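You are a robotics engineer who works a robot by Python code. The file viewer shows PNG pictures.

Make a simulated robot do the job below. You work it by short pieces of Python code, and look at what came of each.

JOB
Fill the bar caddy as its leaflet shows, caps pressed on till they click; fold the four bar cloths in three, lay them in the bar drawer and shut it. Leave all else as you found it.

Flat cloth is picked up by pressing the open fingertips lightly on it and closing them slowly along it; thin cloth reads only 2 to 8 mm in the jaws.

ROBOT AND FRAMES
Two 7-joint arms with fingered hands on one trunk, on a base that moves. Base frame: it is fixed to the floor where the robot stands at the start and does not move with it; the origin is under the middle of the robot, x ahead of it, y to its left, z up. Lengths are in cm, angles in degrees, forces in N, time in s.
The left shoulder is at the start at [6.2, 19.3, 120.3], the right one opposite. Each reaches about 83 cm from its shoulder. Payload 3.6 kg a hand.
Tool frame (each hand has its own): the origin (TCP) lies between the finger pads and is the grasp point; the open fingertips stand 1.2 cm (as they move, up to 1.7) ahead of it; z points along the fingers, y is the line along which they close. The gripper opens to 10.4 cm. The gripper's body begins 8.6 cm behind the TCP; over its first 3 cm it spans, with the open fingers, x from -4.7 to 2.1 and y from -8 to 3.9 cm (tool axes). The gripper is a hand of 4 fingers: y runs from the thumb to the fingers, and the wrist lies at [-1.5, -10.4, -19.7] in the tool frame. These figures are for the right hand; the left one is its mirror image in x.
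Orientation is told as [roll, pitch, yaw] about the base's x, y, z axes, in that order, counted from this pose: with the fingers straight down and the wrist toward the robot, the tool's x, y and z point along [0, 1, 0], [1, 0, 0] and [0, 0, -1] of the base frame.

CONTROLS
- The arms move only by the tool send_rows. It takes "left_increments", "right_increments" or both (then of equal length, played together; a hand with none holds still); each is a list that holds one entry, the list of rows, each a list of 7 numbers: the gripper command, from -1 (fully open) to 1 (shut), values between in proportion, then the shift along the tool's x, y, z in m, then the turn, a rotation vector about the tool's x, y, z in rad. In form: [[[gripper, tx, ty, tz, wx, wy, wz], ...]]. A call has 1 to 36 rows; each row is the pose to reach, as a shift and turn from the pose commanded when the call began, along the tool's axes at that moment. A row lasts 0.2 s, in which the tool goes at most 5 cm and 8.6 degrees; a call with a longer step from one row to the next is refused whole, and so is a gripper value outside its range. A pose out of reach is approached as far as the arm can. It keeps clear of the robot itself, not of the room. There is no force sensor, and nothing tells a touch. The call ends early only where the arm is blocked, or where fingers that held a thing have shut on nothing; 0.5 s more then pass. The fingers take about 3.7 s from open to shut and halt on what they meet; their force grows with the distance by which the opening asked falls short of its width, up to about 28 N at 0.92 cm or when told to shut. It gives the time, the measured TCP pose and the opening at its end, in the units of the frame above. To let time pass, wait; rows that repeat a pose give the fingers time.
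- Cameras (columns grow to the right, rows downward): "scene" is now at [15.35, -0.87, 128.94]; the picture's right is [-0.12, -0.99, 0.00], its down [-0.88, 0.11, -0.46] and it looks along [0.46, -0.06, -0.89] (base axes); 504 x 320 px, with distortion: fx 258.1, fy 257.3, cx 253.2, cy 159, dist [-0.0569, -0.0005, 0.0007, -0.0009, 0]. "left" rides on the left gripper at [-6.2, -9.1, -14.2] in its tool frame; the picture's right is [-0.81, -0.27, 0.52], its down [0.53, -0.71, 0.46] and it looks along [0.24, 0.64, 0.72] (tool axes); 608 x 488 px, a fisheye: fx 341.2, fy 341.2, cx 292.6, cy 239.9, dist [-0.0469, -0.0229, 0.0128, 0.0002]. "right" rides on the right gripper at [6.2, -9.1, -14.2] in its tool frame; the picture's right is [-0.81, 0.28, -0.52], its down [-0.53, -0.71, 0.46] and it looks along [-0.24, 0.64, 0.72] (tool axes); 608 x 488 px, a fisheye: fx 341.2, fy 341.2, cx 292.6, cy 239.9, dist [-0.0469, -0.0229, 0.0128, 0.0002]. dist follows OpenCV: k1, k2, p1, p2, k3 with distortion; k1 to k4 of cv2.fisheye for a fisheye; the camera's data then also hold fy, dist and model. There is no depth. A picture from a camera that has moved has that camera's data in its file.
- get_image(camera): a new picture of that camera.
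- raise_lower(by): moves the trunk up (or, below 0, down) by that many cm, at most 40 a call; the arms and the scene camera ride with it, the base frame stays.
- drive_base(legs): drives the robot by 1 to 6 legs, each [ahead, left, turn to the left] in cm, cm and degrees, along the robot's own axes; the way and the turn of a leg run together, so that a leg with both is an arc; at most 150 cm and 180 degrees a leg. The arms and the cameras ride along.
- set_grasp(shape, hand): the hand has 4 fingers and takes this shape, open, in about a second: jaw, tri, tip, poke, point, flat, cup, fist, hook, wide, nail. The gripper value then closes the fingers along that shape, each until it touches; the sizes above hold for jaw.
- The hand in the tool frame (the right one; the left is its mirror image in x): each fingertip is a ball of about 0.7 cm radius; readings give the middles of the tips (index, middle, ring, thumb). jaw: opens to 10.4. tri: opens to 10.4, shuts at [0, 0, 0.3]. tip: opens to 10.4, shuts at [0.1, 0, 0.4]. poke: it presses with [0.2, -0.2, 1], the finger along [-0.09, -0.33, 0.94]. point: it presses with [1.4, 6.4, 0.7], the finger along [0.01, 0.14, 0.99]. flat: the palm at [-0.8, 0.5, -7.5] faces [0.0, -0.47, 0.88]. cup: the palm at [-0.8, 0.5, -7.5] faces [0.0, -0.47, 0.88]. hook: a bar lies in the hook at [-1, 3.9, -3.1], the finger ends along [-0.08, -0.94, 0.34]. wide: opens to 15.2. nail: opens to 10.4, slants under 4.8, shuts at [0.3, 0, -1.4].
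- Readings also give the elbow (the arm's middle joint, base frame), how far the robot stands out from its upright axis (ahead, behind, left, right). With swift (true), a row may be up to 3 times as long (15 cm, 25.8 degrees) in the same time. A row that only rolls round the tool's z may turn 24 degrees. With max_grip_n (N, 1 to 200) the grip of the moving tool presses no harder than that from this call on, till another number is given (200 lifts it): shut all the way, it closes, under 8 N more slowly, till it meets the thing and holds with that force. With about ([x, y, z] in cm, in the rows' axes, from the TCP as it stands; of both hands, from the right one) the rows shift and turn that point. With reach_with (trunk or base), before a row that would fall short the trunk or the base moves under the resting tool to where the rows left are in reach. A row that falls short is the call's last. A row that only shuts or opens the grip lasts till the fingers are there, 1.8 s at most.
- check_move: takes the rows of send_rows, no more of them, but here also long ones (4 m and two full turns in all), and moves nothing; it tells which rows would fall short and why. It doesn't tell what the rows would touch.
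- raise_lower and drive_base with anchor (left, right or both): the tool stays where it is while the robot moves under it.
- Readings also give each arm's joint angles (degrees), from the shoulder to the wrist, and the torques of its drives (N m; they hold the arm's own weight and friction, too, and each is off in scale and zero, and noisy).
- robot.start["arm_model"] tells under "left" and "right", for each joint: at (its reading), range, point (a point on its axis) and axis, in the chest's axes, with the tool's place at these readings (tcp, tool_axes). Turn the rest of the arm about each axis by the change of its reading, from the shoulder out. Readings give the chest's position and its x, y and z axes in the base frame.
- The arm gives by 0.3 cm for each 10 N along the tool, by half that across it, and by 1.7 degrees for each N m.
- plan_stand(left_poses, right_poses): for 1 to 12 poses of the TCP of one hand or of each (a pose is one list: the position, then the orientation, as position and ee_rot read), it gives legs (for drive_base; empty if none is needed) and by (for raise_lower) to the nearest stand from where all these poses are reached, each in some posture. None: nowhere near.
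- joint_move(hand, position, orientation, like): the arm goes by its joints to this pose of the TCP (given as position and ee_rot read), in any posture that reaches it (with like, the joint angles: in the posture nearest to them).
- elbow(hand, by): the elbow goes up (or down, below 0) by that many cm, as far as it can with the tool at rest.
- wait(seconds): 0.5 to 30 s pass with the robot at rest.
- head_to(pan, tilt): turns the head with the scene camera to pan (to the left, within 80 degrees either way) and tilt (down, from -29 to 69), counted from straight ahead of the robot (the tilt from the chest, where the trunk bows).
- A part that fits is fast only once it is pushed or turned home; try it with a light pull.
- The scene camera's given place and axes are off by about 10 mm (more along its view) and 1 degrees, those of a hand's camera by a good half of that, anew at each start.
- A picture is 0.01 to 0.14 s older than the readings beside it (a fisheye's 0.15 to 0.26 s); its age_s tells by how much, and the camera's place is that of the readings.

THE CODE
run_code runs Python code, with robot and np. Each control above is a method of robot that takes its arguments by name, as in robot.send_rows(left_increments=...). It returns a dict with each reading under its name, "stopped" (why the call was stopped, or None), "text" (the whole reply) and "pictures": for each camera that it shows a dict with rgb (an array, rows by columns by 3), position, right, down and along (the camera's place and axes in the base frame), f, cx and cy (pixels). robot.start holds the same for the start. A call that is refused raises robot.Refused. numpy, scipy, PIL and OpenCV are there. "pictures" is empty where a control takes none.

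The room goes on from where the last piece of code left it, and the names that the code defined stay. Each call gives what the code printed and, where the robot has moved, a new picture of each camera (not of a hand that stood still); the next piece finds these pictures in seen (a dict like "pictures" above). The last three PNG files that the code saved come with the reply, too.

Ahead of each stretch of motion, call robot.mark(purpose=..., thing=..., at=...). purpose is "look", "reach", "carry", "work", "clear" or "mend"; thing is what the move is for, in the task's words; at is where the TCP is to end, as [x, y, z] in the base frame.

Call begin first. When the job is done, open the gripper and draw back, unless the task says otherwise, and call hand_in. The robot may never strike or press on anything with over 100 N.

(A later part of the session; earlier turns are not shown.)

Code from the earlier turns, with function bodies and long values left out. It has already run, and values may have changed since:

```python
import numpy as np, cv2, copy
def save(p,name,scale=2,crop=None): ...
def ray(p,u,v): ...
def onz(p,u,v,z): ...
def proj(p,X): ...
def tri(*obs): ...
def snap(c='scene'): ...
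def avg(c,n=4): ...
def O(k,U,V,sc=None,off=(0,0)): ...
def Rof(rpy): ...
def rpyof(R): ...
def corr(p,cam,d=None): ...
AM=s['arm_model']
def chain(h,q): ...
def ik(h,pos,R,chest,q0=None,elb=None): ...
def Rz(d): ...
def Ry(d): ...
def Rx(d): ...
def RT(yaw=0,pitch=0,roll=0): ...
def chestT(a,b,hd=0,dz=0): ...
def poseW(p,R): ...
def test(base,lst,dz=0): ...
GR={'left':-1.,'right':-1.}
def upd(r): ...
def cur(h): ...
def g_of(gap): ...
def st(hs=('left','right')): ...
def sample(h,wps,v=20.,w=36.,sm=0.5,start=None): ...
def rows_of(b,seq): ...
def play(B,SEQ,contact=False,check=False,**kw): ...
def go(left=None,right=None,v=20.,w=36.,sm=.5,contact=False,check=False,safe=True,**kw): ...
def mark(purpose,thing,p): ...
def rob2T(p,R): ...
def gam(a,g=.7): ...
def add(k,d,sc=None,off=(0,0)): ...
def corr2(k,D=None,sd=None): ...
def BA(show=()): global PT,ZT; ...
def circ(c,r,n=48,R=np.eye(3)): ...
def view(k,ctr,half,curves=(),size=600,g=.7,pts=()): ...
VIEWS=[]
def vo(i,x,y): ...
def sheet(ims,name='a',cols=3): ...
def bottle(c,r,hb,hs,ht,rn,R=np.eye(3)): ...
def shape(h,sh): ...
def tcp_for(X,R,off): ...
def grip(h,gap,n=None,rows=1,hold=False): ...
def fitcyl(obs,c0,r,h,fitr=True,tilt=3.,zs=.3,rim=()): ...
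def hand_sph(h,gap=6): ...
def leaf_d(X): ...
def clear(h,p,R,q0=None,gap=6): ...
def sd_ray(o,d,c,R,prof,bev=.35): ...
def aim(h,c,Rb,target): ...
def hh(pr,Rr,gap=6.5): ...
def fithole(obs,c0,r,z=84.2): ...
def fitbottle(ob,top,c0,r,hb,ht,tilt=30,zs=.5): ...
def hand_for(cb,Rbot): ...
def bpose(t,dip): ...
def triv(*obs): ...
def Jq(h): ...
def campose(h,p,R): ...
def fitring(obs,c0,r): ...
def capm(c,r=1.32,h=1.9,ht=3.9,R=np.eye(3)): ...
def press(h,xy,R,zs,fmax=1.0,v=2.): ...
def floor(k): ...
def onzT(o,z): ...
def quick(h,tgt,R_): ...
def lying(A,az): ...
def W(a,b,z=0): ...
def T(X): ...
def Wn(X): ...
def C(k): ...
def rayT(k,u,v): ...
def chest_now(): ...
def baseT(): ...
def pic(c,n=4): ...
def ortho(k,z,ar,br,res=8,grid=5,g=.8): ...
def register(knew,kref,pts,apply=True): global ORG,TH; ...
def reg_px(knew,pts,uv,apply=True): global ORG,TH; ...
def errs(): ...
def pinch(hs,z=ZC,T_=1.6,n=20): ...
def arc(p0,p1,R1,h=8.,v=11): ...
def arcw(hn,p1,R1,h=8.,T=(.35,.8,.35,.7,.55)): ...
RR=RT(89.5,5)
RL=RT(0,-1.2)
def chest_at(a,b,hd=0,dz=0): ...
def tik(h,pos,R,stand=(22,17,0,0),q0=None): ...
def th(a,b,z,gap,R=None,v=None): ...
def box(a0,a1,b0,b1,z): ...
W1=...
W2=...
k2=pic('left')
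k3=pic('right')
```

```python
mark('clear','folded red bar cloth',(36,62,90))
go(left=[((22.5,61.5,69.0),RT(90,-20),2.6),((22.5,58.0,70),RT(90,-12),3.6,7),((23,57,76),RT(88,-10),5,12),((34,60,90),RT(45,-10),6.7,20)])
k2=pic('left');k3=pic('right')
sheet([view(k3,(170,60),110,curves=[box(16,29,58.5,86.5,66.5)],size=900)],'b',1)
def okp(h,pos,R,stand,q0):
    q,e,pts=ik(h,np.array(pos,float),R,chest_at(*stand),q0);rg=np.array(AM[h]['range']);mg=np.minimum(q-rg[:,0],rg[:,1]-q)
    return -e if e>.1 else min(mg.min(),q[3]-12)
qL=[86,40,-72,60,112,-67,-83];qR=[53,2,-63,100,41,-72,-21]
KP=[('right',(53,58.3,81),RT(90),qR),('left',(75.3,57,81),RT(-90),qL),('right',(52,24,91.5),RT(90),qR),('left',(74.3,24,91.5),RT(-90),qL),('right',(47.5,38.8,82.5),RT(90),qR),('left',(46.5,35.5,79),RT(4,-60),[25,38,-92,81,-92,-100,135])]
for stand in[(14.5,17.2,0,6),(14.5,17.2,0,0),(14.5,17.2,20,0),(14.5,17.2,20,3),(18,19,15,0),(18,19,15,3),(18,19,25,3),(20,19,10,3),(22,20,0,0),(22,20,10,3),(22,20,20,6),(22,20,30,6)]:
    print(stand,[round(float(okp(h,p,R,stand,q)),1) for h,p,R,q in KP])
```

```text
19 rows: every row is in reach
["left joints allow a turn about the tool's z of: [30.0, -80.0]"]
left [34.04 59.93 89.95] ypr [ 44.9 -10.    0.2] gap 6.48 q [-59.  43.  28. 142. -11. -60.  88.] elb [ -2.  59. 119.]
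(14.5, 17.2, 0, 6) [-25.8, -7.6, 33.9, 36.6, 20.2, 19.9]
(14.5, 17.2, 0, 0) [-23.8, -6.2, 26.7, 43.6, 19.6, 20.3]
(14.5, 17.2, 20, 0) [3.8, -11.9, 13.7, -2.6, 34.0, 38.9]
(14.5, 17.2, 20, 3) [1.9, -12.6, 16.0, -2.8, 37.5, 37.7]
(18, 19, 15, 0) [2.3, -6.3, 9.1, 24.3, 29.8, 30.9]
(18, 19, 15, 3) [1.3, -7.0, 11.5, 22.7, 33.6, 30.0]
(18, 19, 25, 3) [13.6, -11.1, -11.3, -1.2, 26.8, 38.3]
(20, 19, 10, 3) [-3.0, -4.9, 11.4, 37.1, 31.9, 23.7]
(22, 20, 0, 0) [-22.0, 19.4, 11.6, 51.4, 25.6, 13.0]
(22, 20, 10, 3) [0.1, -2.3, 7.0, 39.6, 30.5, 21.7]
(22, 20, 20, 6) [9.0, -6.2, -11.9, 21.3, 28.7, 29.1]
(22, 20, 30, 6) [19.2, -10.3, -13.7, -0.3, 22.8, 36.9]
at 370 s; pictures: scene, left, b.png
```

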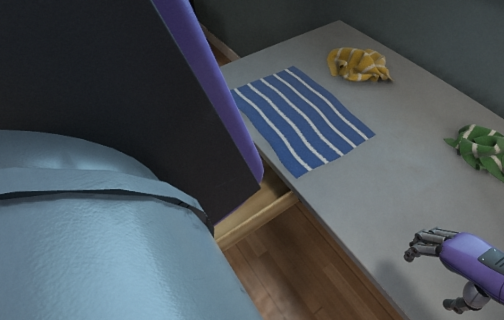

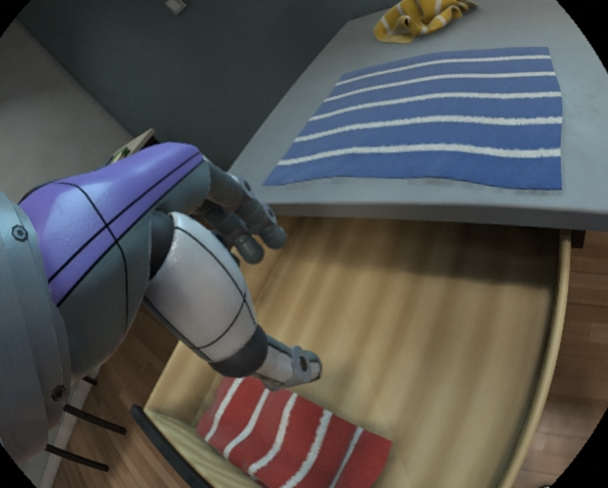

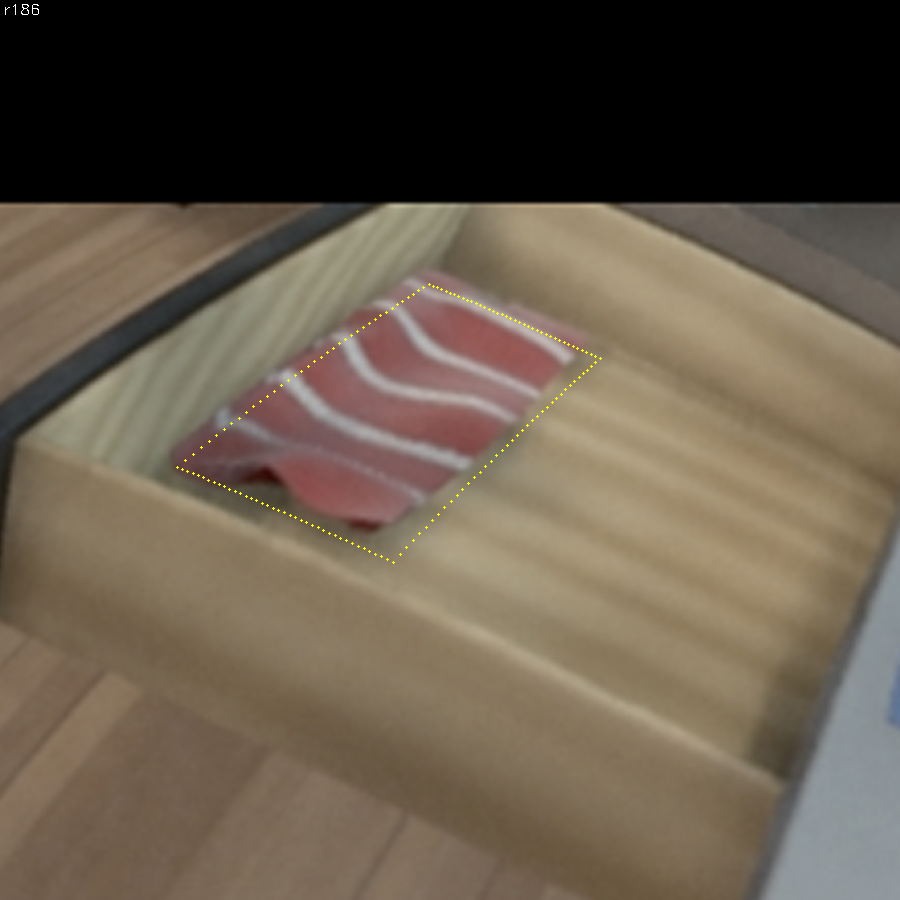

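```python
KP=[('left',(64.3,52.5,81),RT(-75),qL),('left',(64.3,11,81),RT(-75),qL),('right',(53,17.3,81),RT(90),qR),('left',(75,16,81),RT(-90),qL),('right',(53,28,90),RT(90),qR),('right',(53,38.8,82.5),RT(90),qR),('left',(75,38.8,82.5),RT(-90),qL)]
for stand in[(14.5,17.2,0,6),(14.5,17.2,0,0),(19,17.2,0,6),(20,17.2,0,6),(21,17.2,0,6)]:
    print(stand,[round(float(okp(h,p,R,stand,q)),1) for h,p,R,q in KP])
sheet([ortho(k2,80,(46,84),(40,88),14,2),ortho('s170',80,(46,84),(40,88),14,2)],'a',2)
sheet([ortho(k2,67,(10,36),(54,94),20,2),ortho(k3,67,(10,36),(54,94),20,2)],'c',2)
```

```text
(14.5, 17.2, 0, 6) [42.7, 40.2, 44.4, -1.6, 34.7, 17.2, -1.2]
(14.5, 17.2, 0, 0) [46.3, 43.3, 35.8, 11.7, 29.1, 17.6, 11.9]
(19, 17.2, 0, 6) [43.3, 43.7, 35.4, 29.7, 32.9, 19.7, 30.9]
(20, 17.2, 0, 6) [42.8, 44.2, 33.6, 35.2, 31.1, 20.2, 36.5]
(21, 17.2, 0, 6) [42.2, 44.7, 31.8, 37.4, 29.3, 20.6, 41.4]
at 370 s; pictures: a.png, c.png
```

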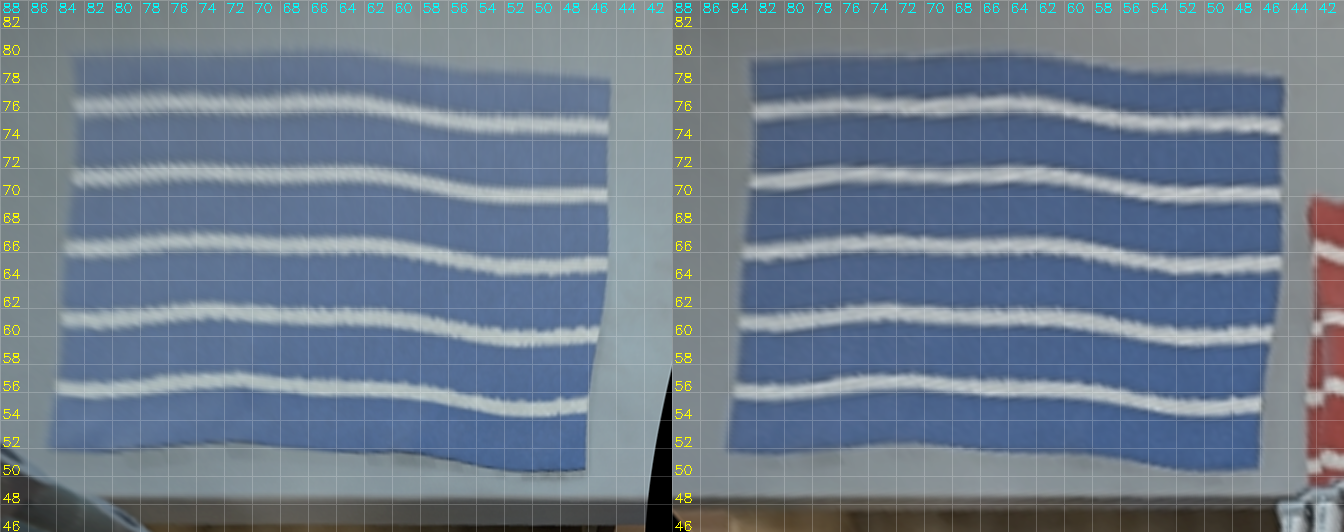

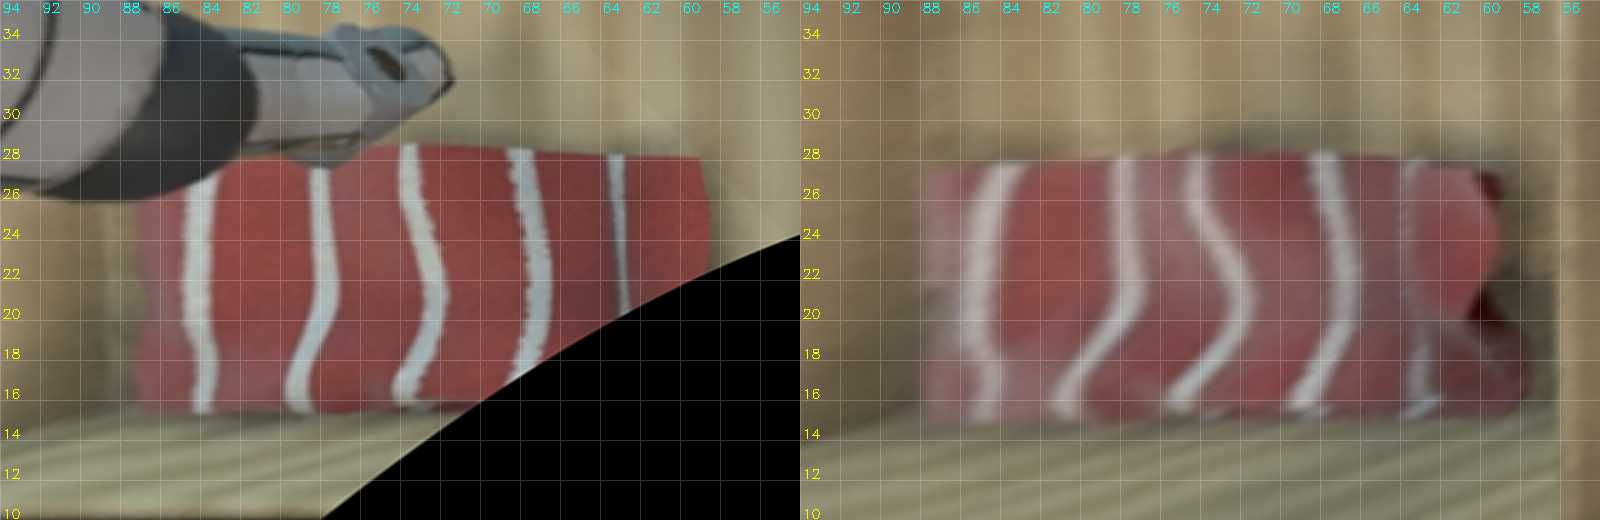

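```python
mark('reach','blue bar cloth',(64.6,52.5,81.05))
upd(robot.head_to(pan=10,tilt=52))
r=upd(robot.drive_base(legs=[[5.5,0,0]]));print(r['stopped'],baseT());st()
RLs=RT(-75,-1.2)
Lw=[((52,57,90),RT(-10,-8),None,22),((64.6,52.5,84),RLs,None,18),((64.6,52.5,82.2),None,None,8),((64.6,52.5,81.05),None,None,3)]
Rw=[((51,11,87),RT(88,-1.2),6.7,10)]
go(left=Lw,right=Rw,check=True)
```

```text
None (array([20.2 , 16.92]), np.float64(-0.4802053024412558))
left [39.65 59.93 89.95] ypr [ 45.  -10.    0.2] gap 6.48 q [-59.  43.  28. 142. -11. -60.  88.] elb [  3.  59. 119.]
right [56.02 14.97 92.42] ypr [80.1  0.1  0. ] gap 6.82 q [ 62.  42. -66. 118.  67. -61. -15.] elb [ 42. -21. 110.]
23 rows: every row is in reach
at 373 s; pictures: scene, right, left
```

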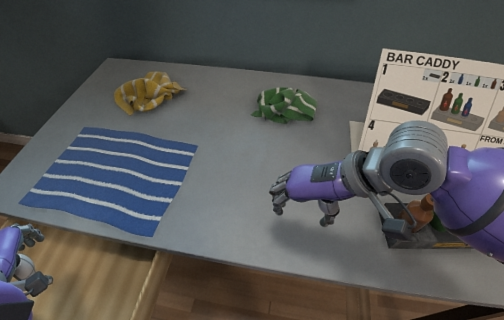

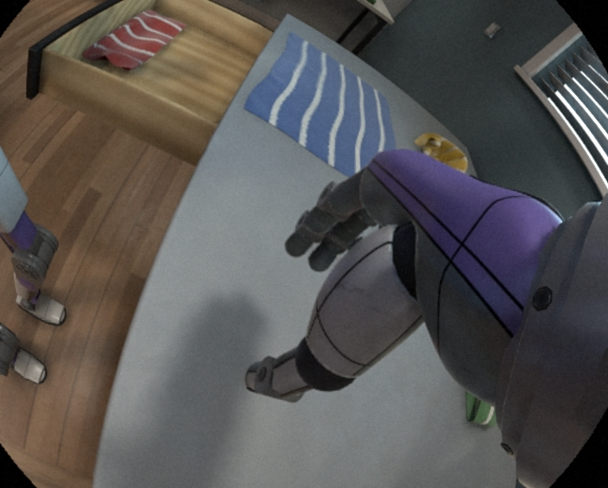

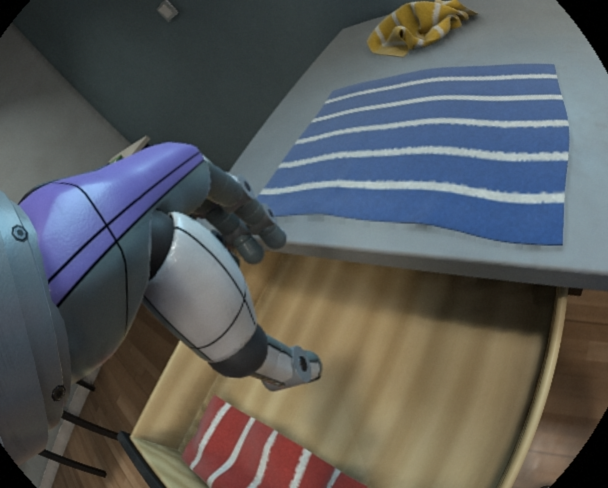

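```python
go(left=Lw,right=Rw,contact=True,sm=.4);errs()
k2=pic('left');sheet([view(k2,(330,300),150)],'b',1)
```

```text
22 rows: every row is in reach
["left joints allow a turn about the tool's z of: [60.0, -270.0]", "right joints allow a turn about the tool's z of: [130.0, -220.0]"]
left [64.56 52.46 81.16] ypr [-74.9  -1.3   0.2] gap 6.48 q [ 42.  47. -25.  62.  92. -74. -90.] elb [ 36.  59. 108.]
right [50.92 11.04 87.05] ypr [88.1 -1.   0. ] gap 6.82 q [ 53.  51. -69. 120.  70. -52. -31.] elb [ 38. -25. 110.]
left err [-0.04 -0.04  0.11] tq [4.08, 0.45, -0.03] gap 6.48 [[-0.59, 4.01, 0.39], [1.12, 3.97, 0.35], [2.8, 4.06, 0.09], [0.0, -4.14, 0.26]]
right err [-0.08  0.04  0.05] tq [3.93, 0.35, 0.56] gap 6.82 [[0.52, 4.01, 0.32], [-1.1, 4.13, 0.44], [-2.79, 4.14, -0.02], [-0.03, -4.14, 0.32]]
at 379 s; pictures: scene, right, left, b.png
```

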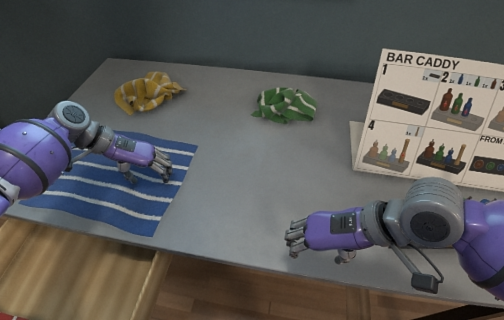

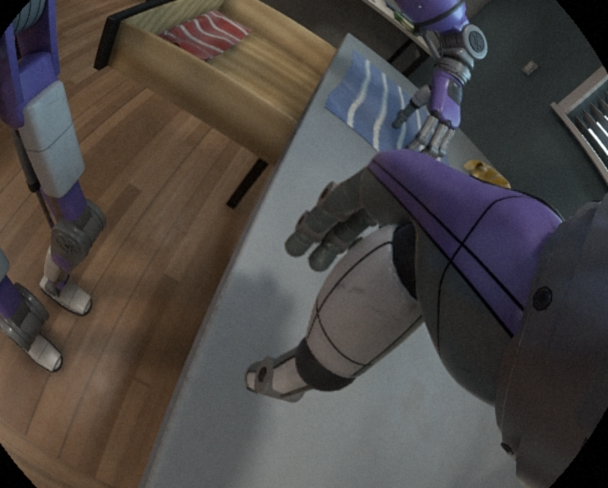

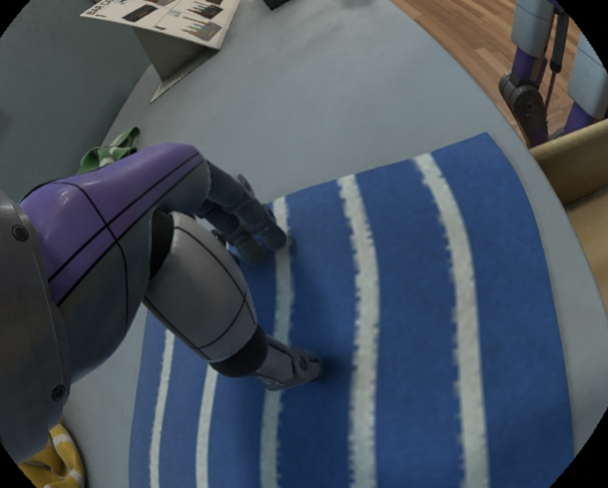

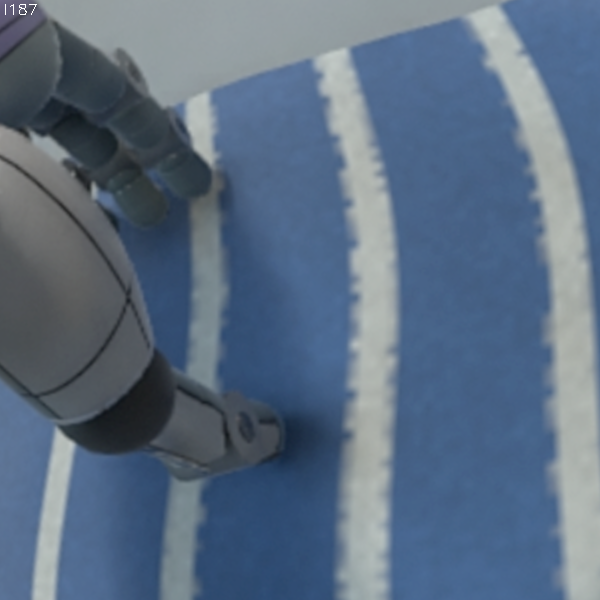

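```python
mark('work','blue bar cloth',(64.3,11,81.05))
go(left=[((64.5,33,81.03),None,None,10)],contact=True,sm=.5);errs()
k1=pic('scene');save(ortho(k1,80,(44,84),(10,80),12,2),'a')
```

```text
13 rows: every row is in reach
["left joints allow a turn about the tool's z of: [140.0, -210.0]"]
left [64.49 32.93 81.23] ypr [-74.9  -1.2   0.3] gap 6.78 q [ 40.  37. -36.  86.  75. -64. -58.] elb [ 36.  54. 104.]
left err [-0.01 -0.07  0.2 ] tq [4.73, 0.48, 0.06] gap 6.78 [[-0.59, 4.01, 0.39], [1.12, 3.97, 0.35], [2.8, 4.06, 0.09], [0.0, -4.14, 0.26]]
right err [-0.1   0.04  0.05] tq [3.91, 0.35, 0.57] gap 6.82 [[0.52, 4.01, 0.32], [-1.1, 4.13, 0.44], [-2.79, 4.14, -0.02], [-0.03, -4.14, 0.32]]
at 382 s; pictures: scene, left, a.png
```

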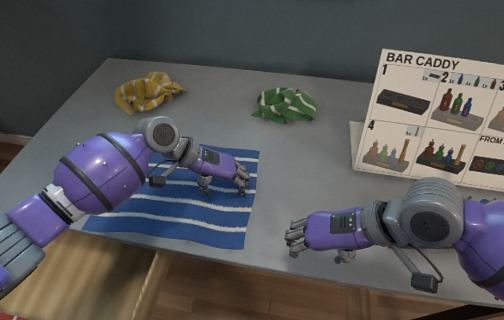

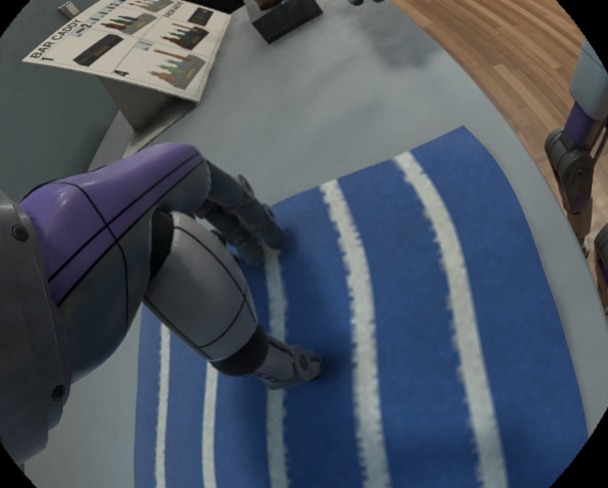

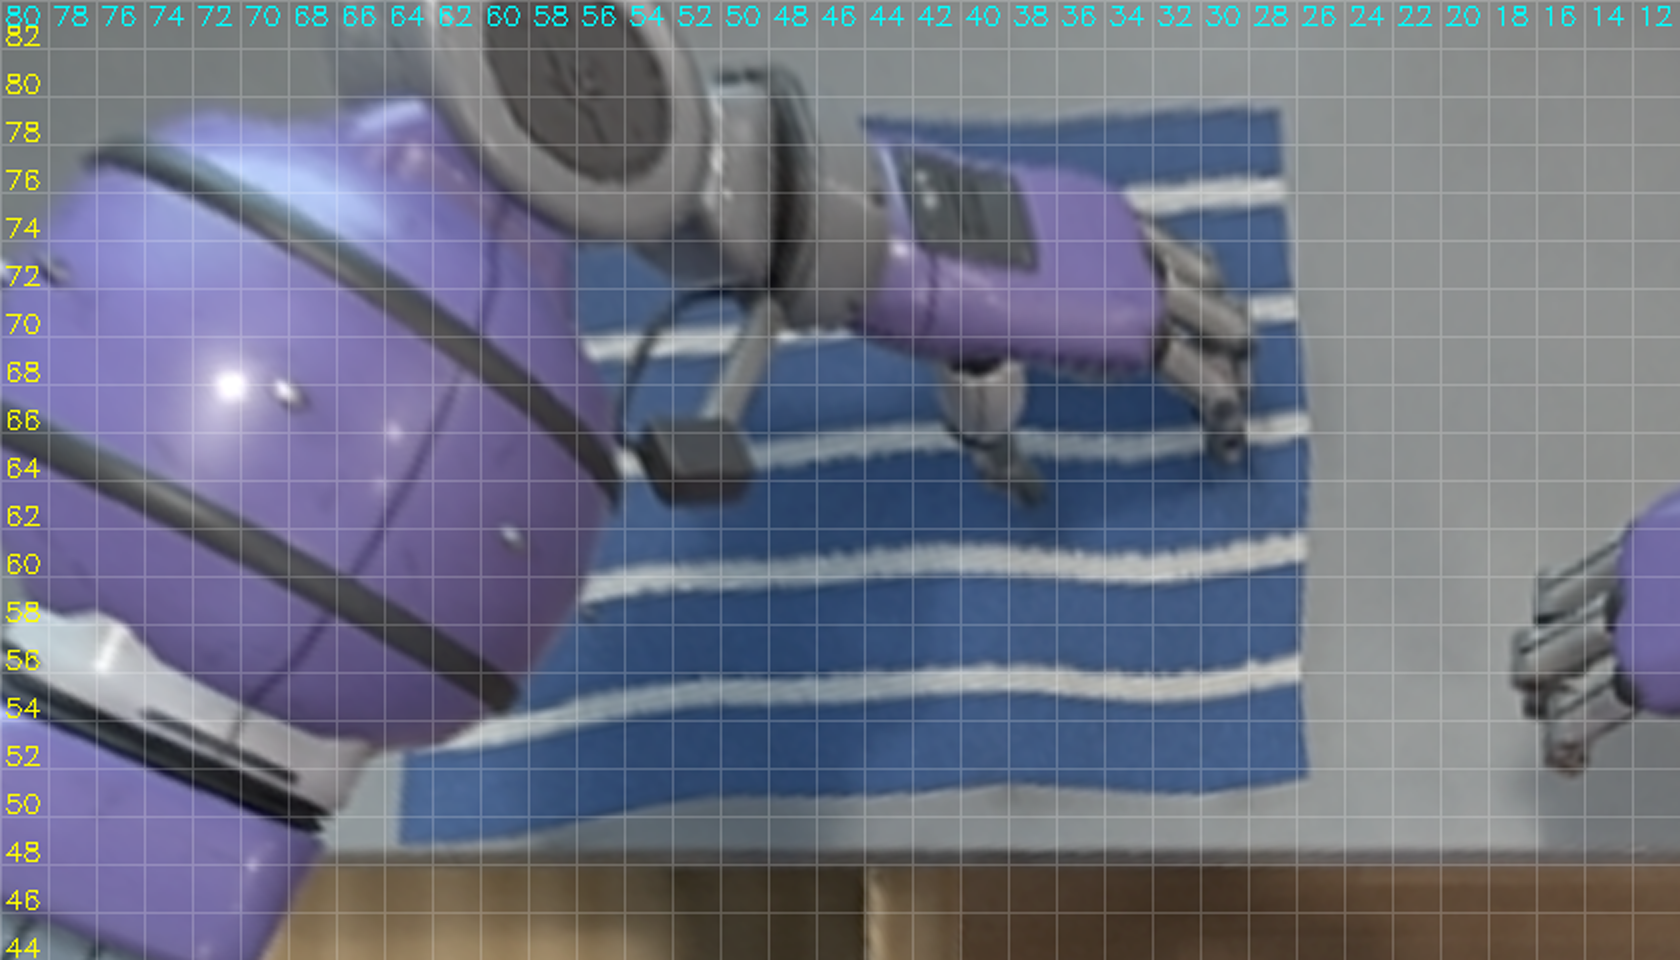

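```python
go(left=[((65.0,12.0,81.05),RT(-80,-1.2),None,10),((65.0,12.0,83.5),None,None,8),((74.5,16.3,84),RT(-90,-1.2),None,14)],sm=.4)
k1=pic('scene');k2=pic('left');k3=pic('right');save(ortho(k1,80,(44,84),(-2,50),14,2),'a')
sheet([ortho(k2,80,(46,84),(-2,48),14,2),ortho(k3,80,(46,84),(-2,48),14,2)],'b',2)
```

```text
18 rows: every row is in reach
["left joints allow a turn about the tool's z of: [10.0, -160.0]"]
left [74.45 16.22 84.12] ypr [-89.9  -1.5   0. ] gap 6.68 q [ 67.   5. -44.  42.  72. -70. -75.] elb [ 49.  37. 109.]
at 386 s; pictures: scene, left, a.png, b.png
```

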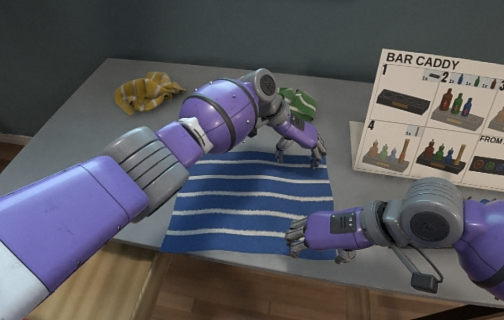

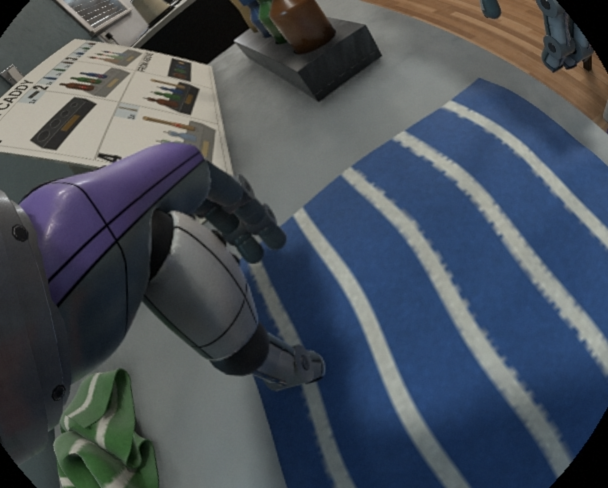

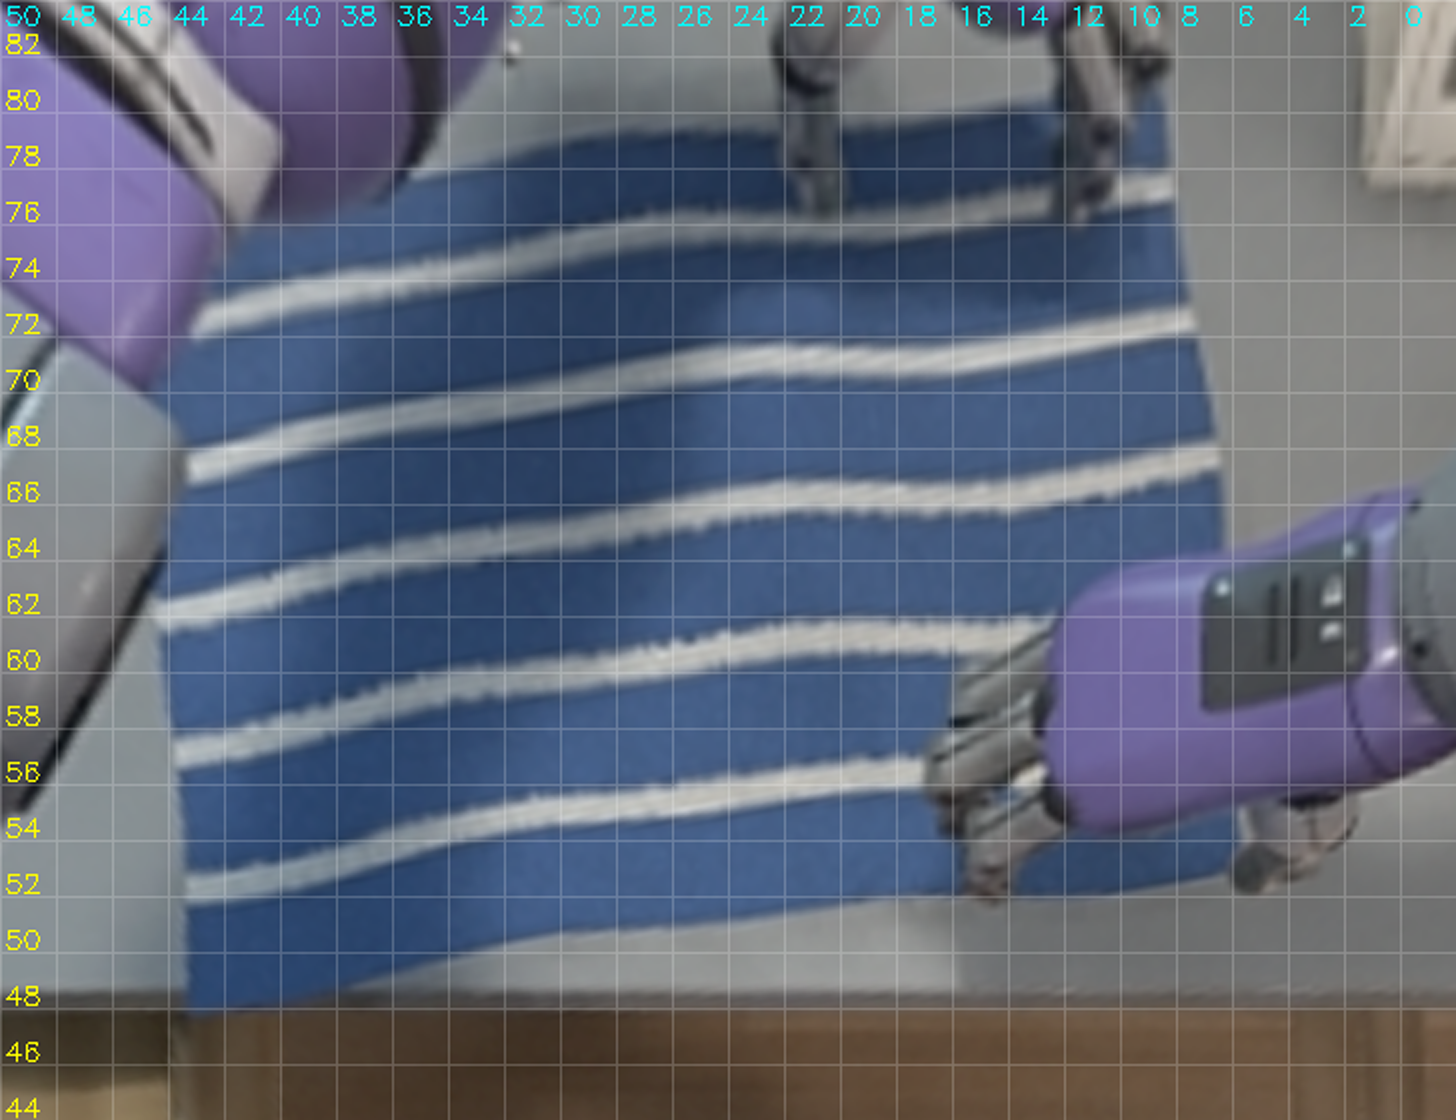

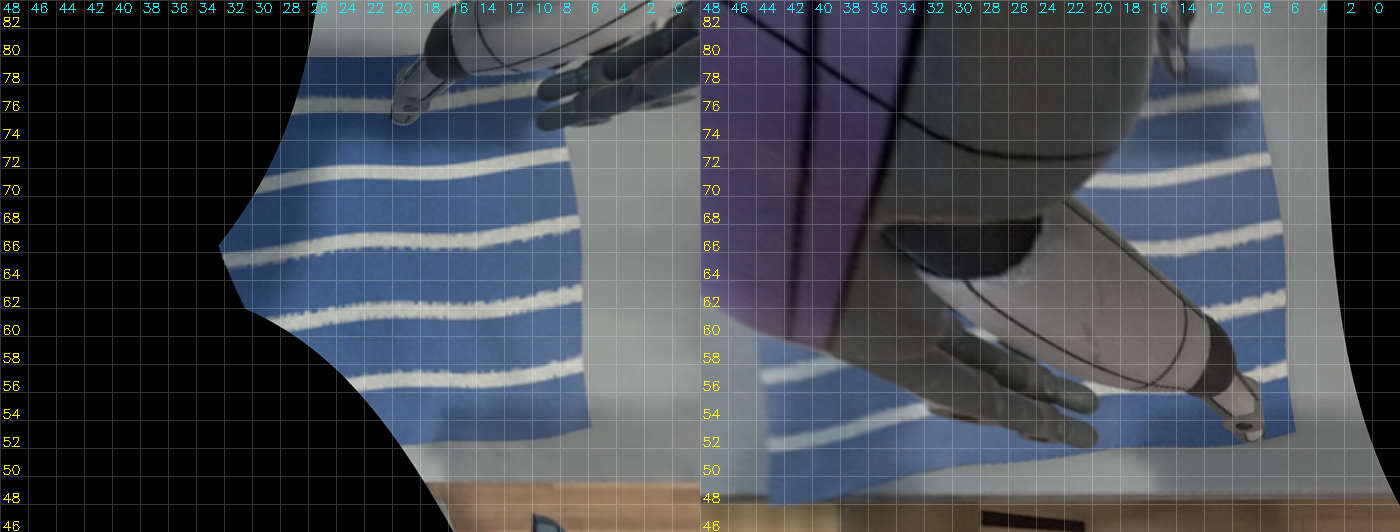

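```python
def pinch2(pn,pf,yaw,tpre=.8):
    global RL,RR
    RL=RT(-90+yaw,-1.2);RR=RT(90+yaw,-1.2)
    go(right=[((*pn,82.4),RR,6.7,40,tpre),((*pn,81.05),None,None,40,.45),(None,None,None,None,.2),(None,None,0,None,2.8)],
       left=[((*pf,82.4),RL,6.7,40,tpre),((*pf,80.97),None,None,40,.45),(None,None,None,None,.2),(None,None,0,None,2.8)],sm=.2,contact=True,max_grip_n=20)
    errs()
mark('reach','blue bar cloth',(76.5,20.8,81))
pinch2((54.4,18.5),(76.5,20.8),6.5,1.0)
k1=pic('scene',4);k2=pic('left');k3=pic('right')
save(ortho(k1,80,(44,84),(-2,50),14,2),'a')
sheet([view(k2,(330,280),150),view(k3,(290,310),150)],'b',2)
```

```text
24 rows: every row is in reach
STOPPED: stopped in row 11 (right hand): the held thing left the tool; the commanded pose is now the measured one
["left joints allow a turn about the tool's z of: [0.0, -150.0]", "right joints allow a turn about the tool's z of: [130.0, -120.0]", 'stopped in row 11 (right hand): the held thing left the tool; the commanded pose is now the measured one']
left [76.5  20.82 81.16] ypr [-83.6  -1.1   0.2] gap 3.58 q [ 69.   5. -40.  30.  74. -66. -82.] elb [ 50.  37. 110.]
right [54.33 18.62 81.27] ypr [96.5 -1.1 -0.1] gap 6.45 q [ 56.  32. -73.  98.  72. -53. -44.] elb [ 42. -16. 106.]
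at 390 s; pictures: scene, right, left, a.png, b.png
```

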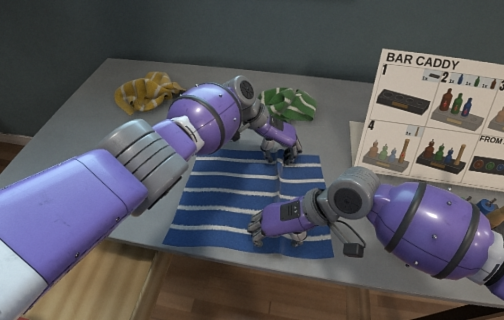

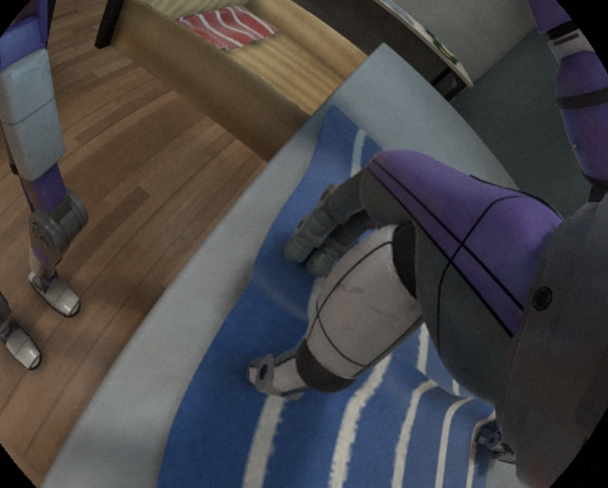

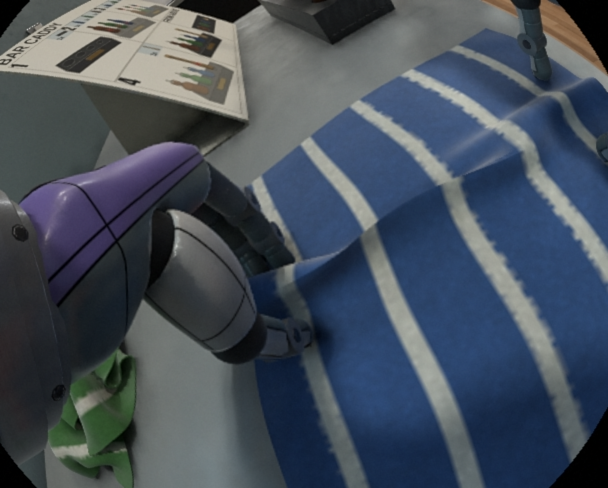

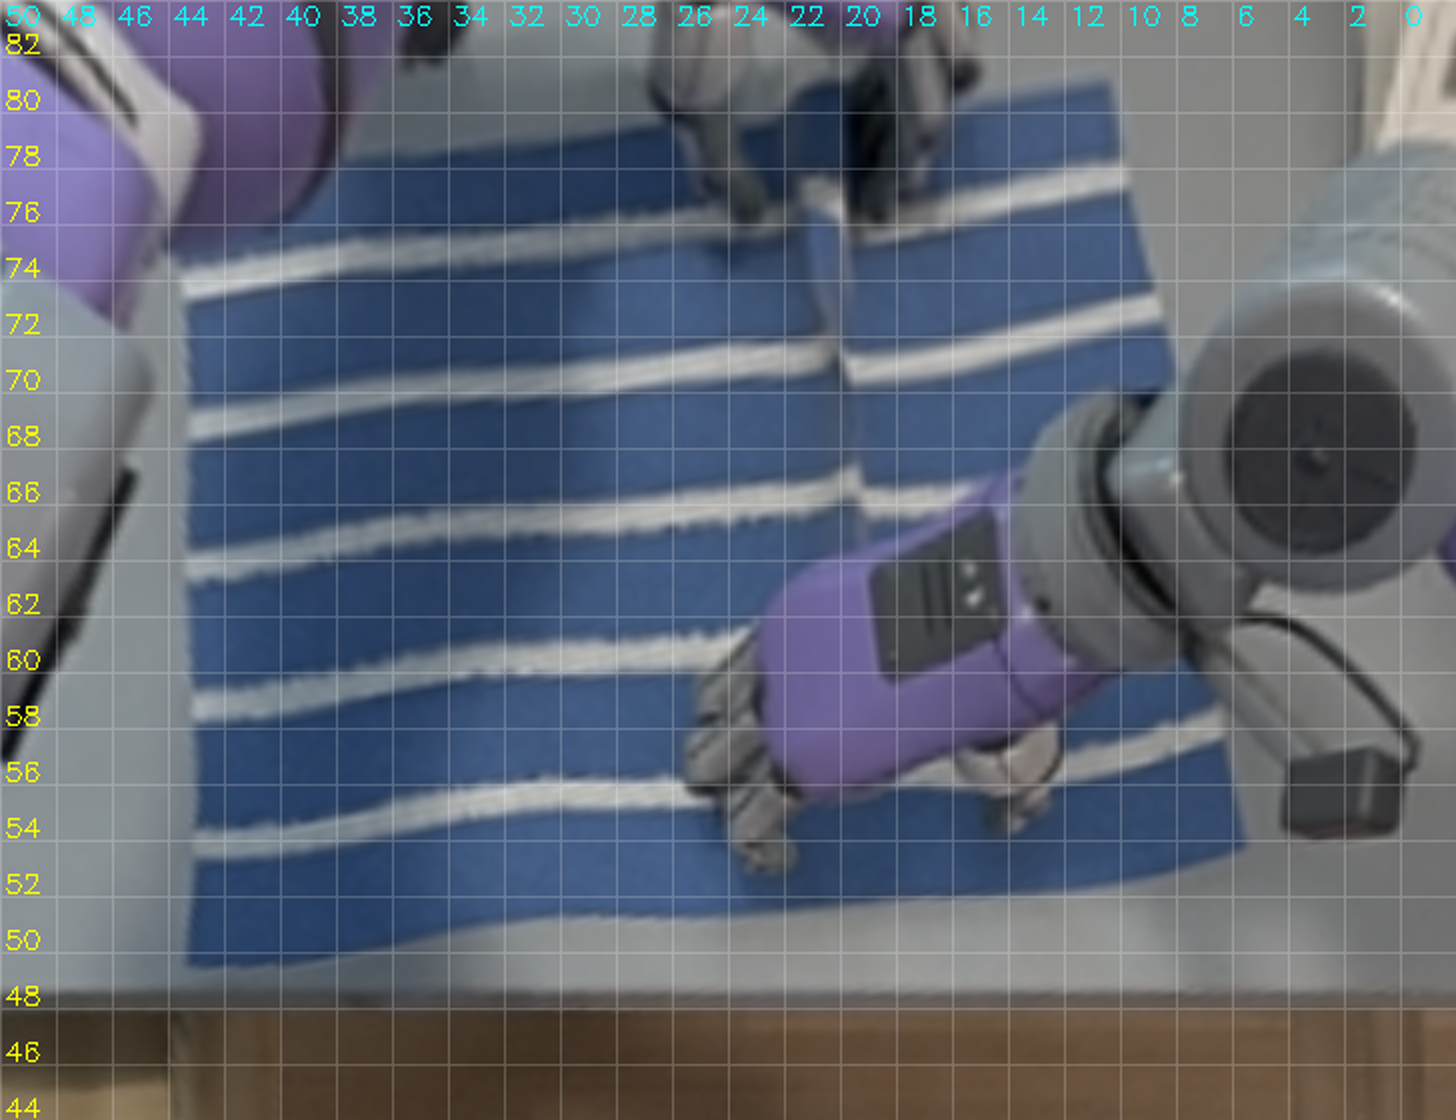

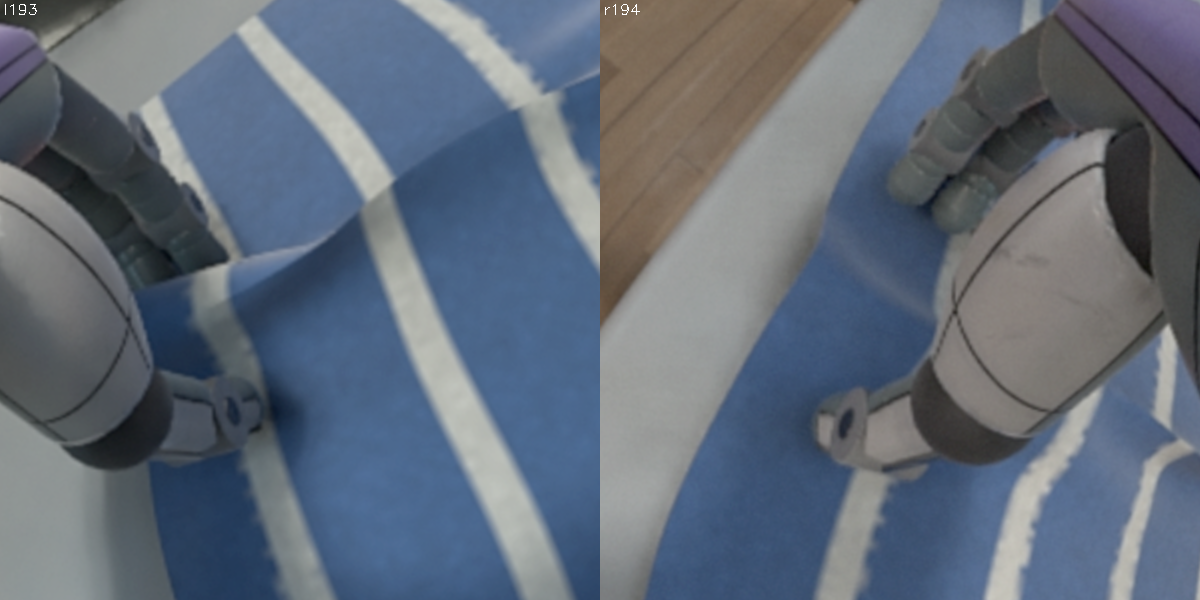

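```python
GR['left']=g_of(3.5);GR['right']=g_of(6.4)
go(right=[((54.4,18.5,81.07),RR,None,40,.3),(None,None,0,None,2.8)],left=[((76.5,20.8,80.99),RL,None,40,.3),(None,None,3.4,None,1.2),(None,None,0,None,1.6)],sm=.2,contact=True,safe=False)
errs()
k1=pic('scene',4);k2=pic('left');k3=pic('right')
save(ortho(k1,80,(44,84),(-2,50),14,2),'a')
sheet([view(k2,(330,280),150),view(k3,(290,310),150)],'b',2)
```

```text
["left joints allow a turn about the tool's z of: [0.0, -150.0]", "right joints allow a turn about the tool's z of: [130.0, -120.0]"]
left [76.54 20.74 81.12] ypr [-83.6  -1.3   0.2] gap 0.73 q [ 69.   4. -40.  29.  74. -66. -82.] elb [ 50.  37. 110.]
right [54.39 18.52 81.16] ypr [96.4 -1.3 -0.1] gap 0.99 q [ 56.  32. -73.  98.  73. -53. -45.] elb [ 42. -16. 106.]
left err [ 0.04 -0.06  0.13] tq [5.06, 0.05, 0.19] gap 0.73 [[-0.59, 1.02, 0.3], [1.09, 0.87, 0.31], [2.8, 0.59, 0.01], [-0.13, -0.48, 0.1]]
right err [-0.01  0.02  0.09] tq [3.74, 0.39, 0.11] gap 0.99 [[0.63, 1.2, 0.28], [-1.18, 0.97, 0.32], [-2.75, 0.76, -0.02], [0.06, -0.26, -0.07]]
at 397 s; pictures: scene, right, left, a.png, b.png
```

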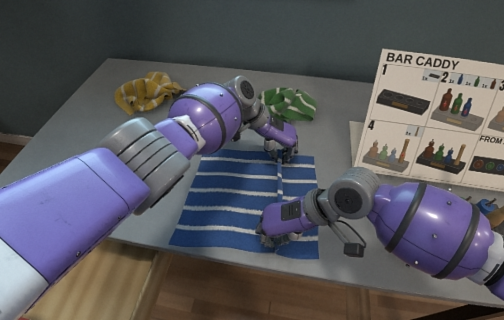

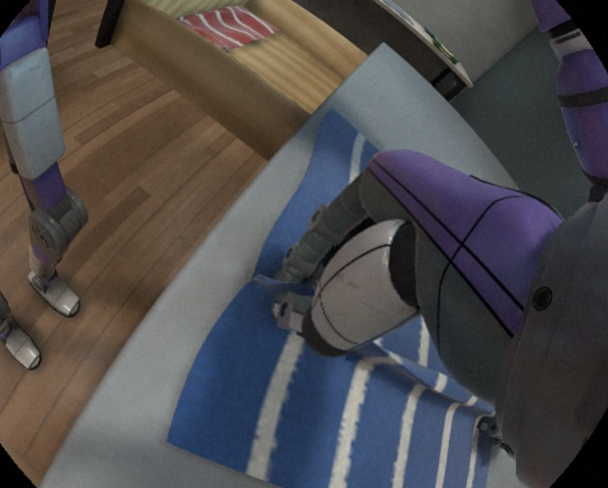

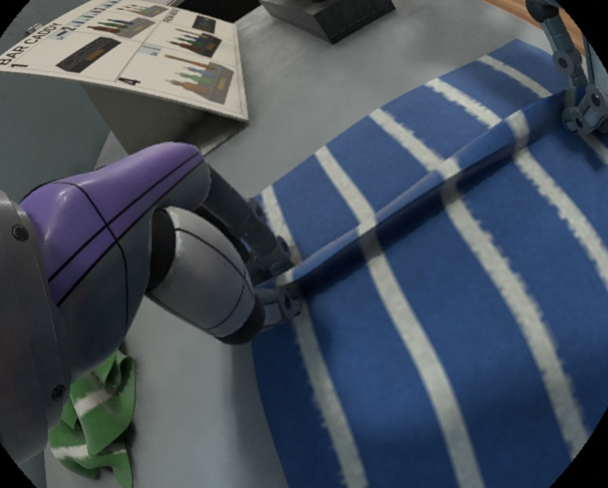

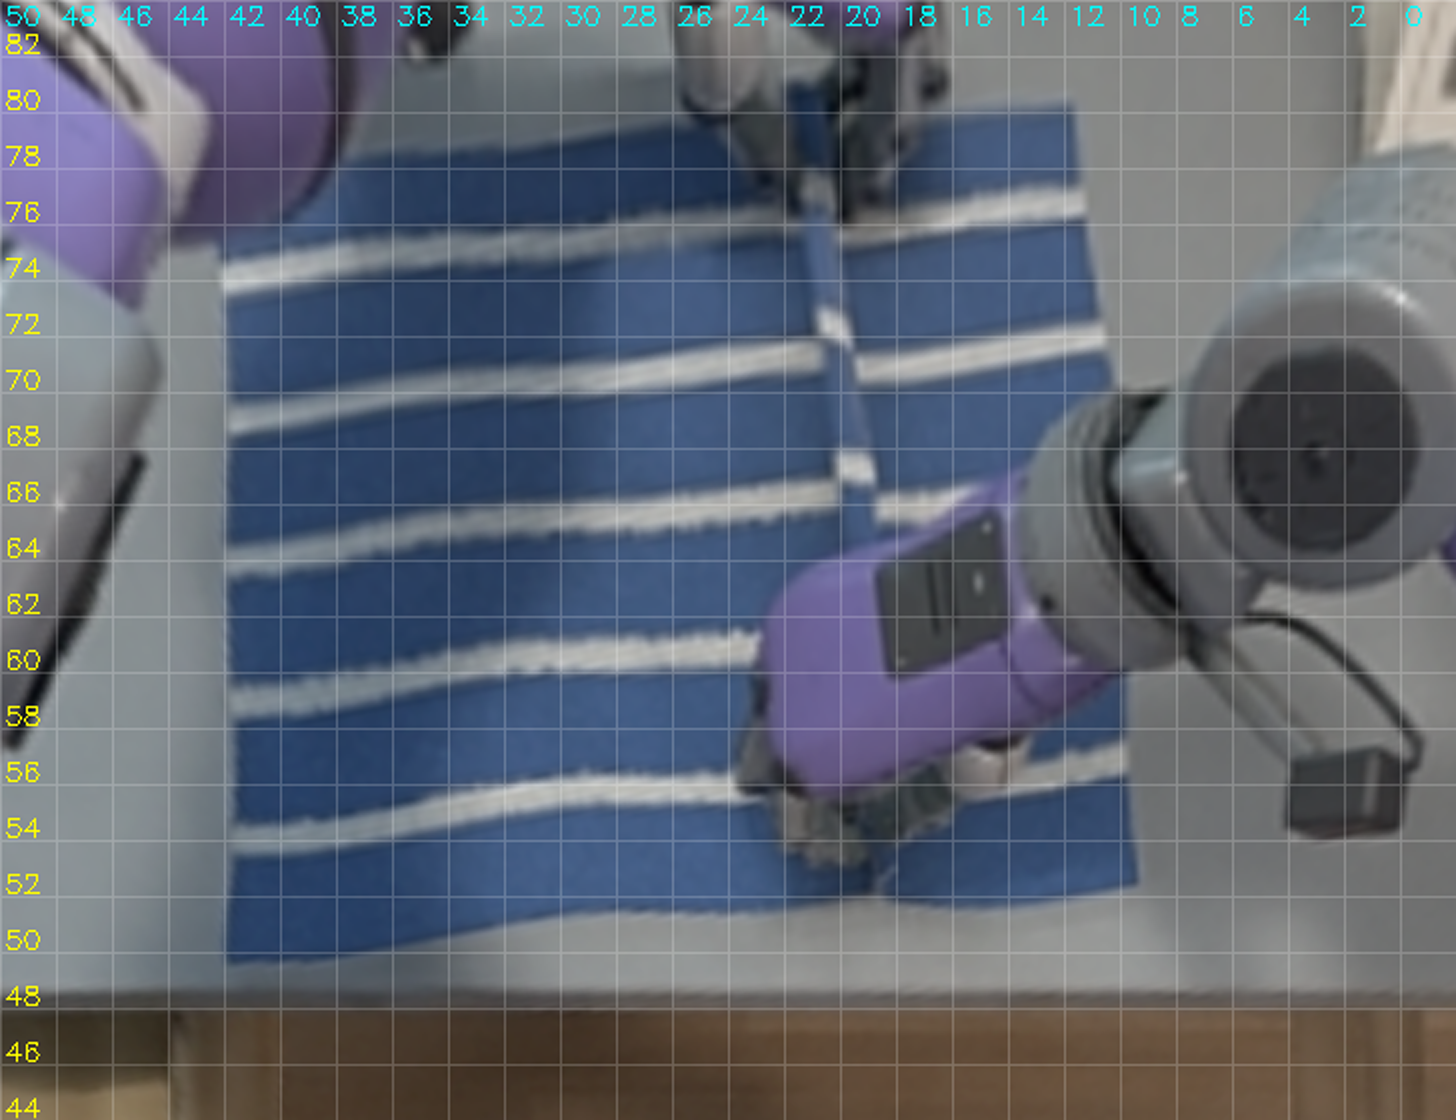

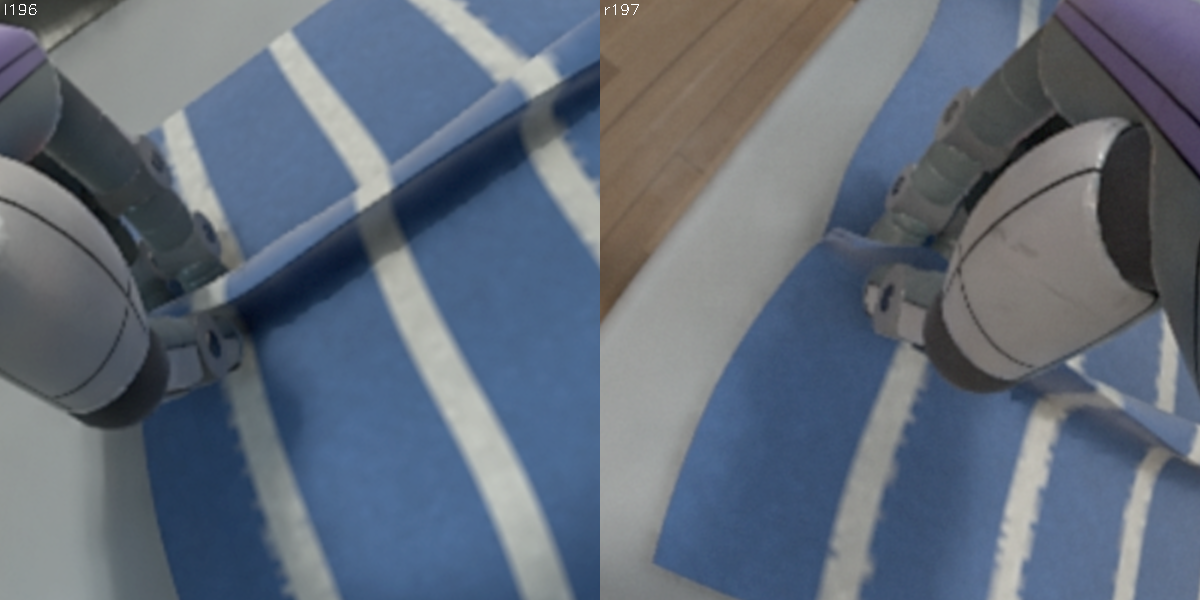

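```python
mark('work','blue bar cloth',(74.5,39.2,82.4))
RL=RT(-89.5,-5);RR=RT(90.5,5)
go(left=arcw('left',(74.5,39.2,82.4),RL,7.3),right=arcw('right',(52.2,39.5,82.4),RR,7.3),sm=.4)
k1=pic('scene',4);k2=pic('left');k3=pic('right')
sheet([ortho(k2,80.5,(44,82),(24,50),18,2),ortho(k3,80.5,(44,82),(24,50),18,2),ortho(k1,80.5,(44,82),(24,50),18,2)],'b',3)
```

```text
16 rows: every row is in reach
["left joints allow a turn about the tool's z of: [0.0, -100.0]", "right joints allow a turn about the tool's z of: [90.0, -50.0]"]
left [74.51 39.12 82.33] ypr [-89.4  -5.1  -0.1] gap 0.29 q [  73.   19.  -33.   17.   82.  -82. -109.] elb [ 50.  45. 112.]
right [52.26 39.57 82.4 ] ypr [90.3  5.  -0.1] gap 0.49 q [ 64.  -4. -86.  76.  54. -55. -13.] elb [ 47.   3. 107.]
at 400 s; pictures: scene, right, left, b.png
```

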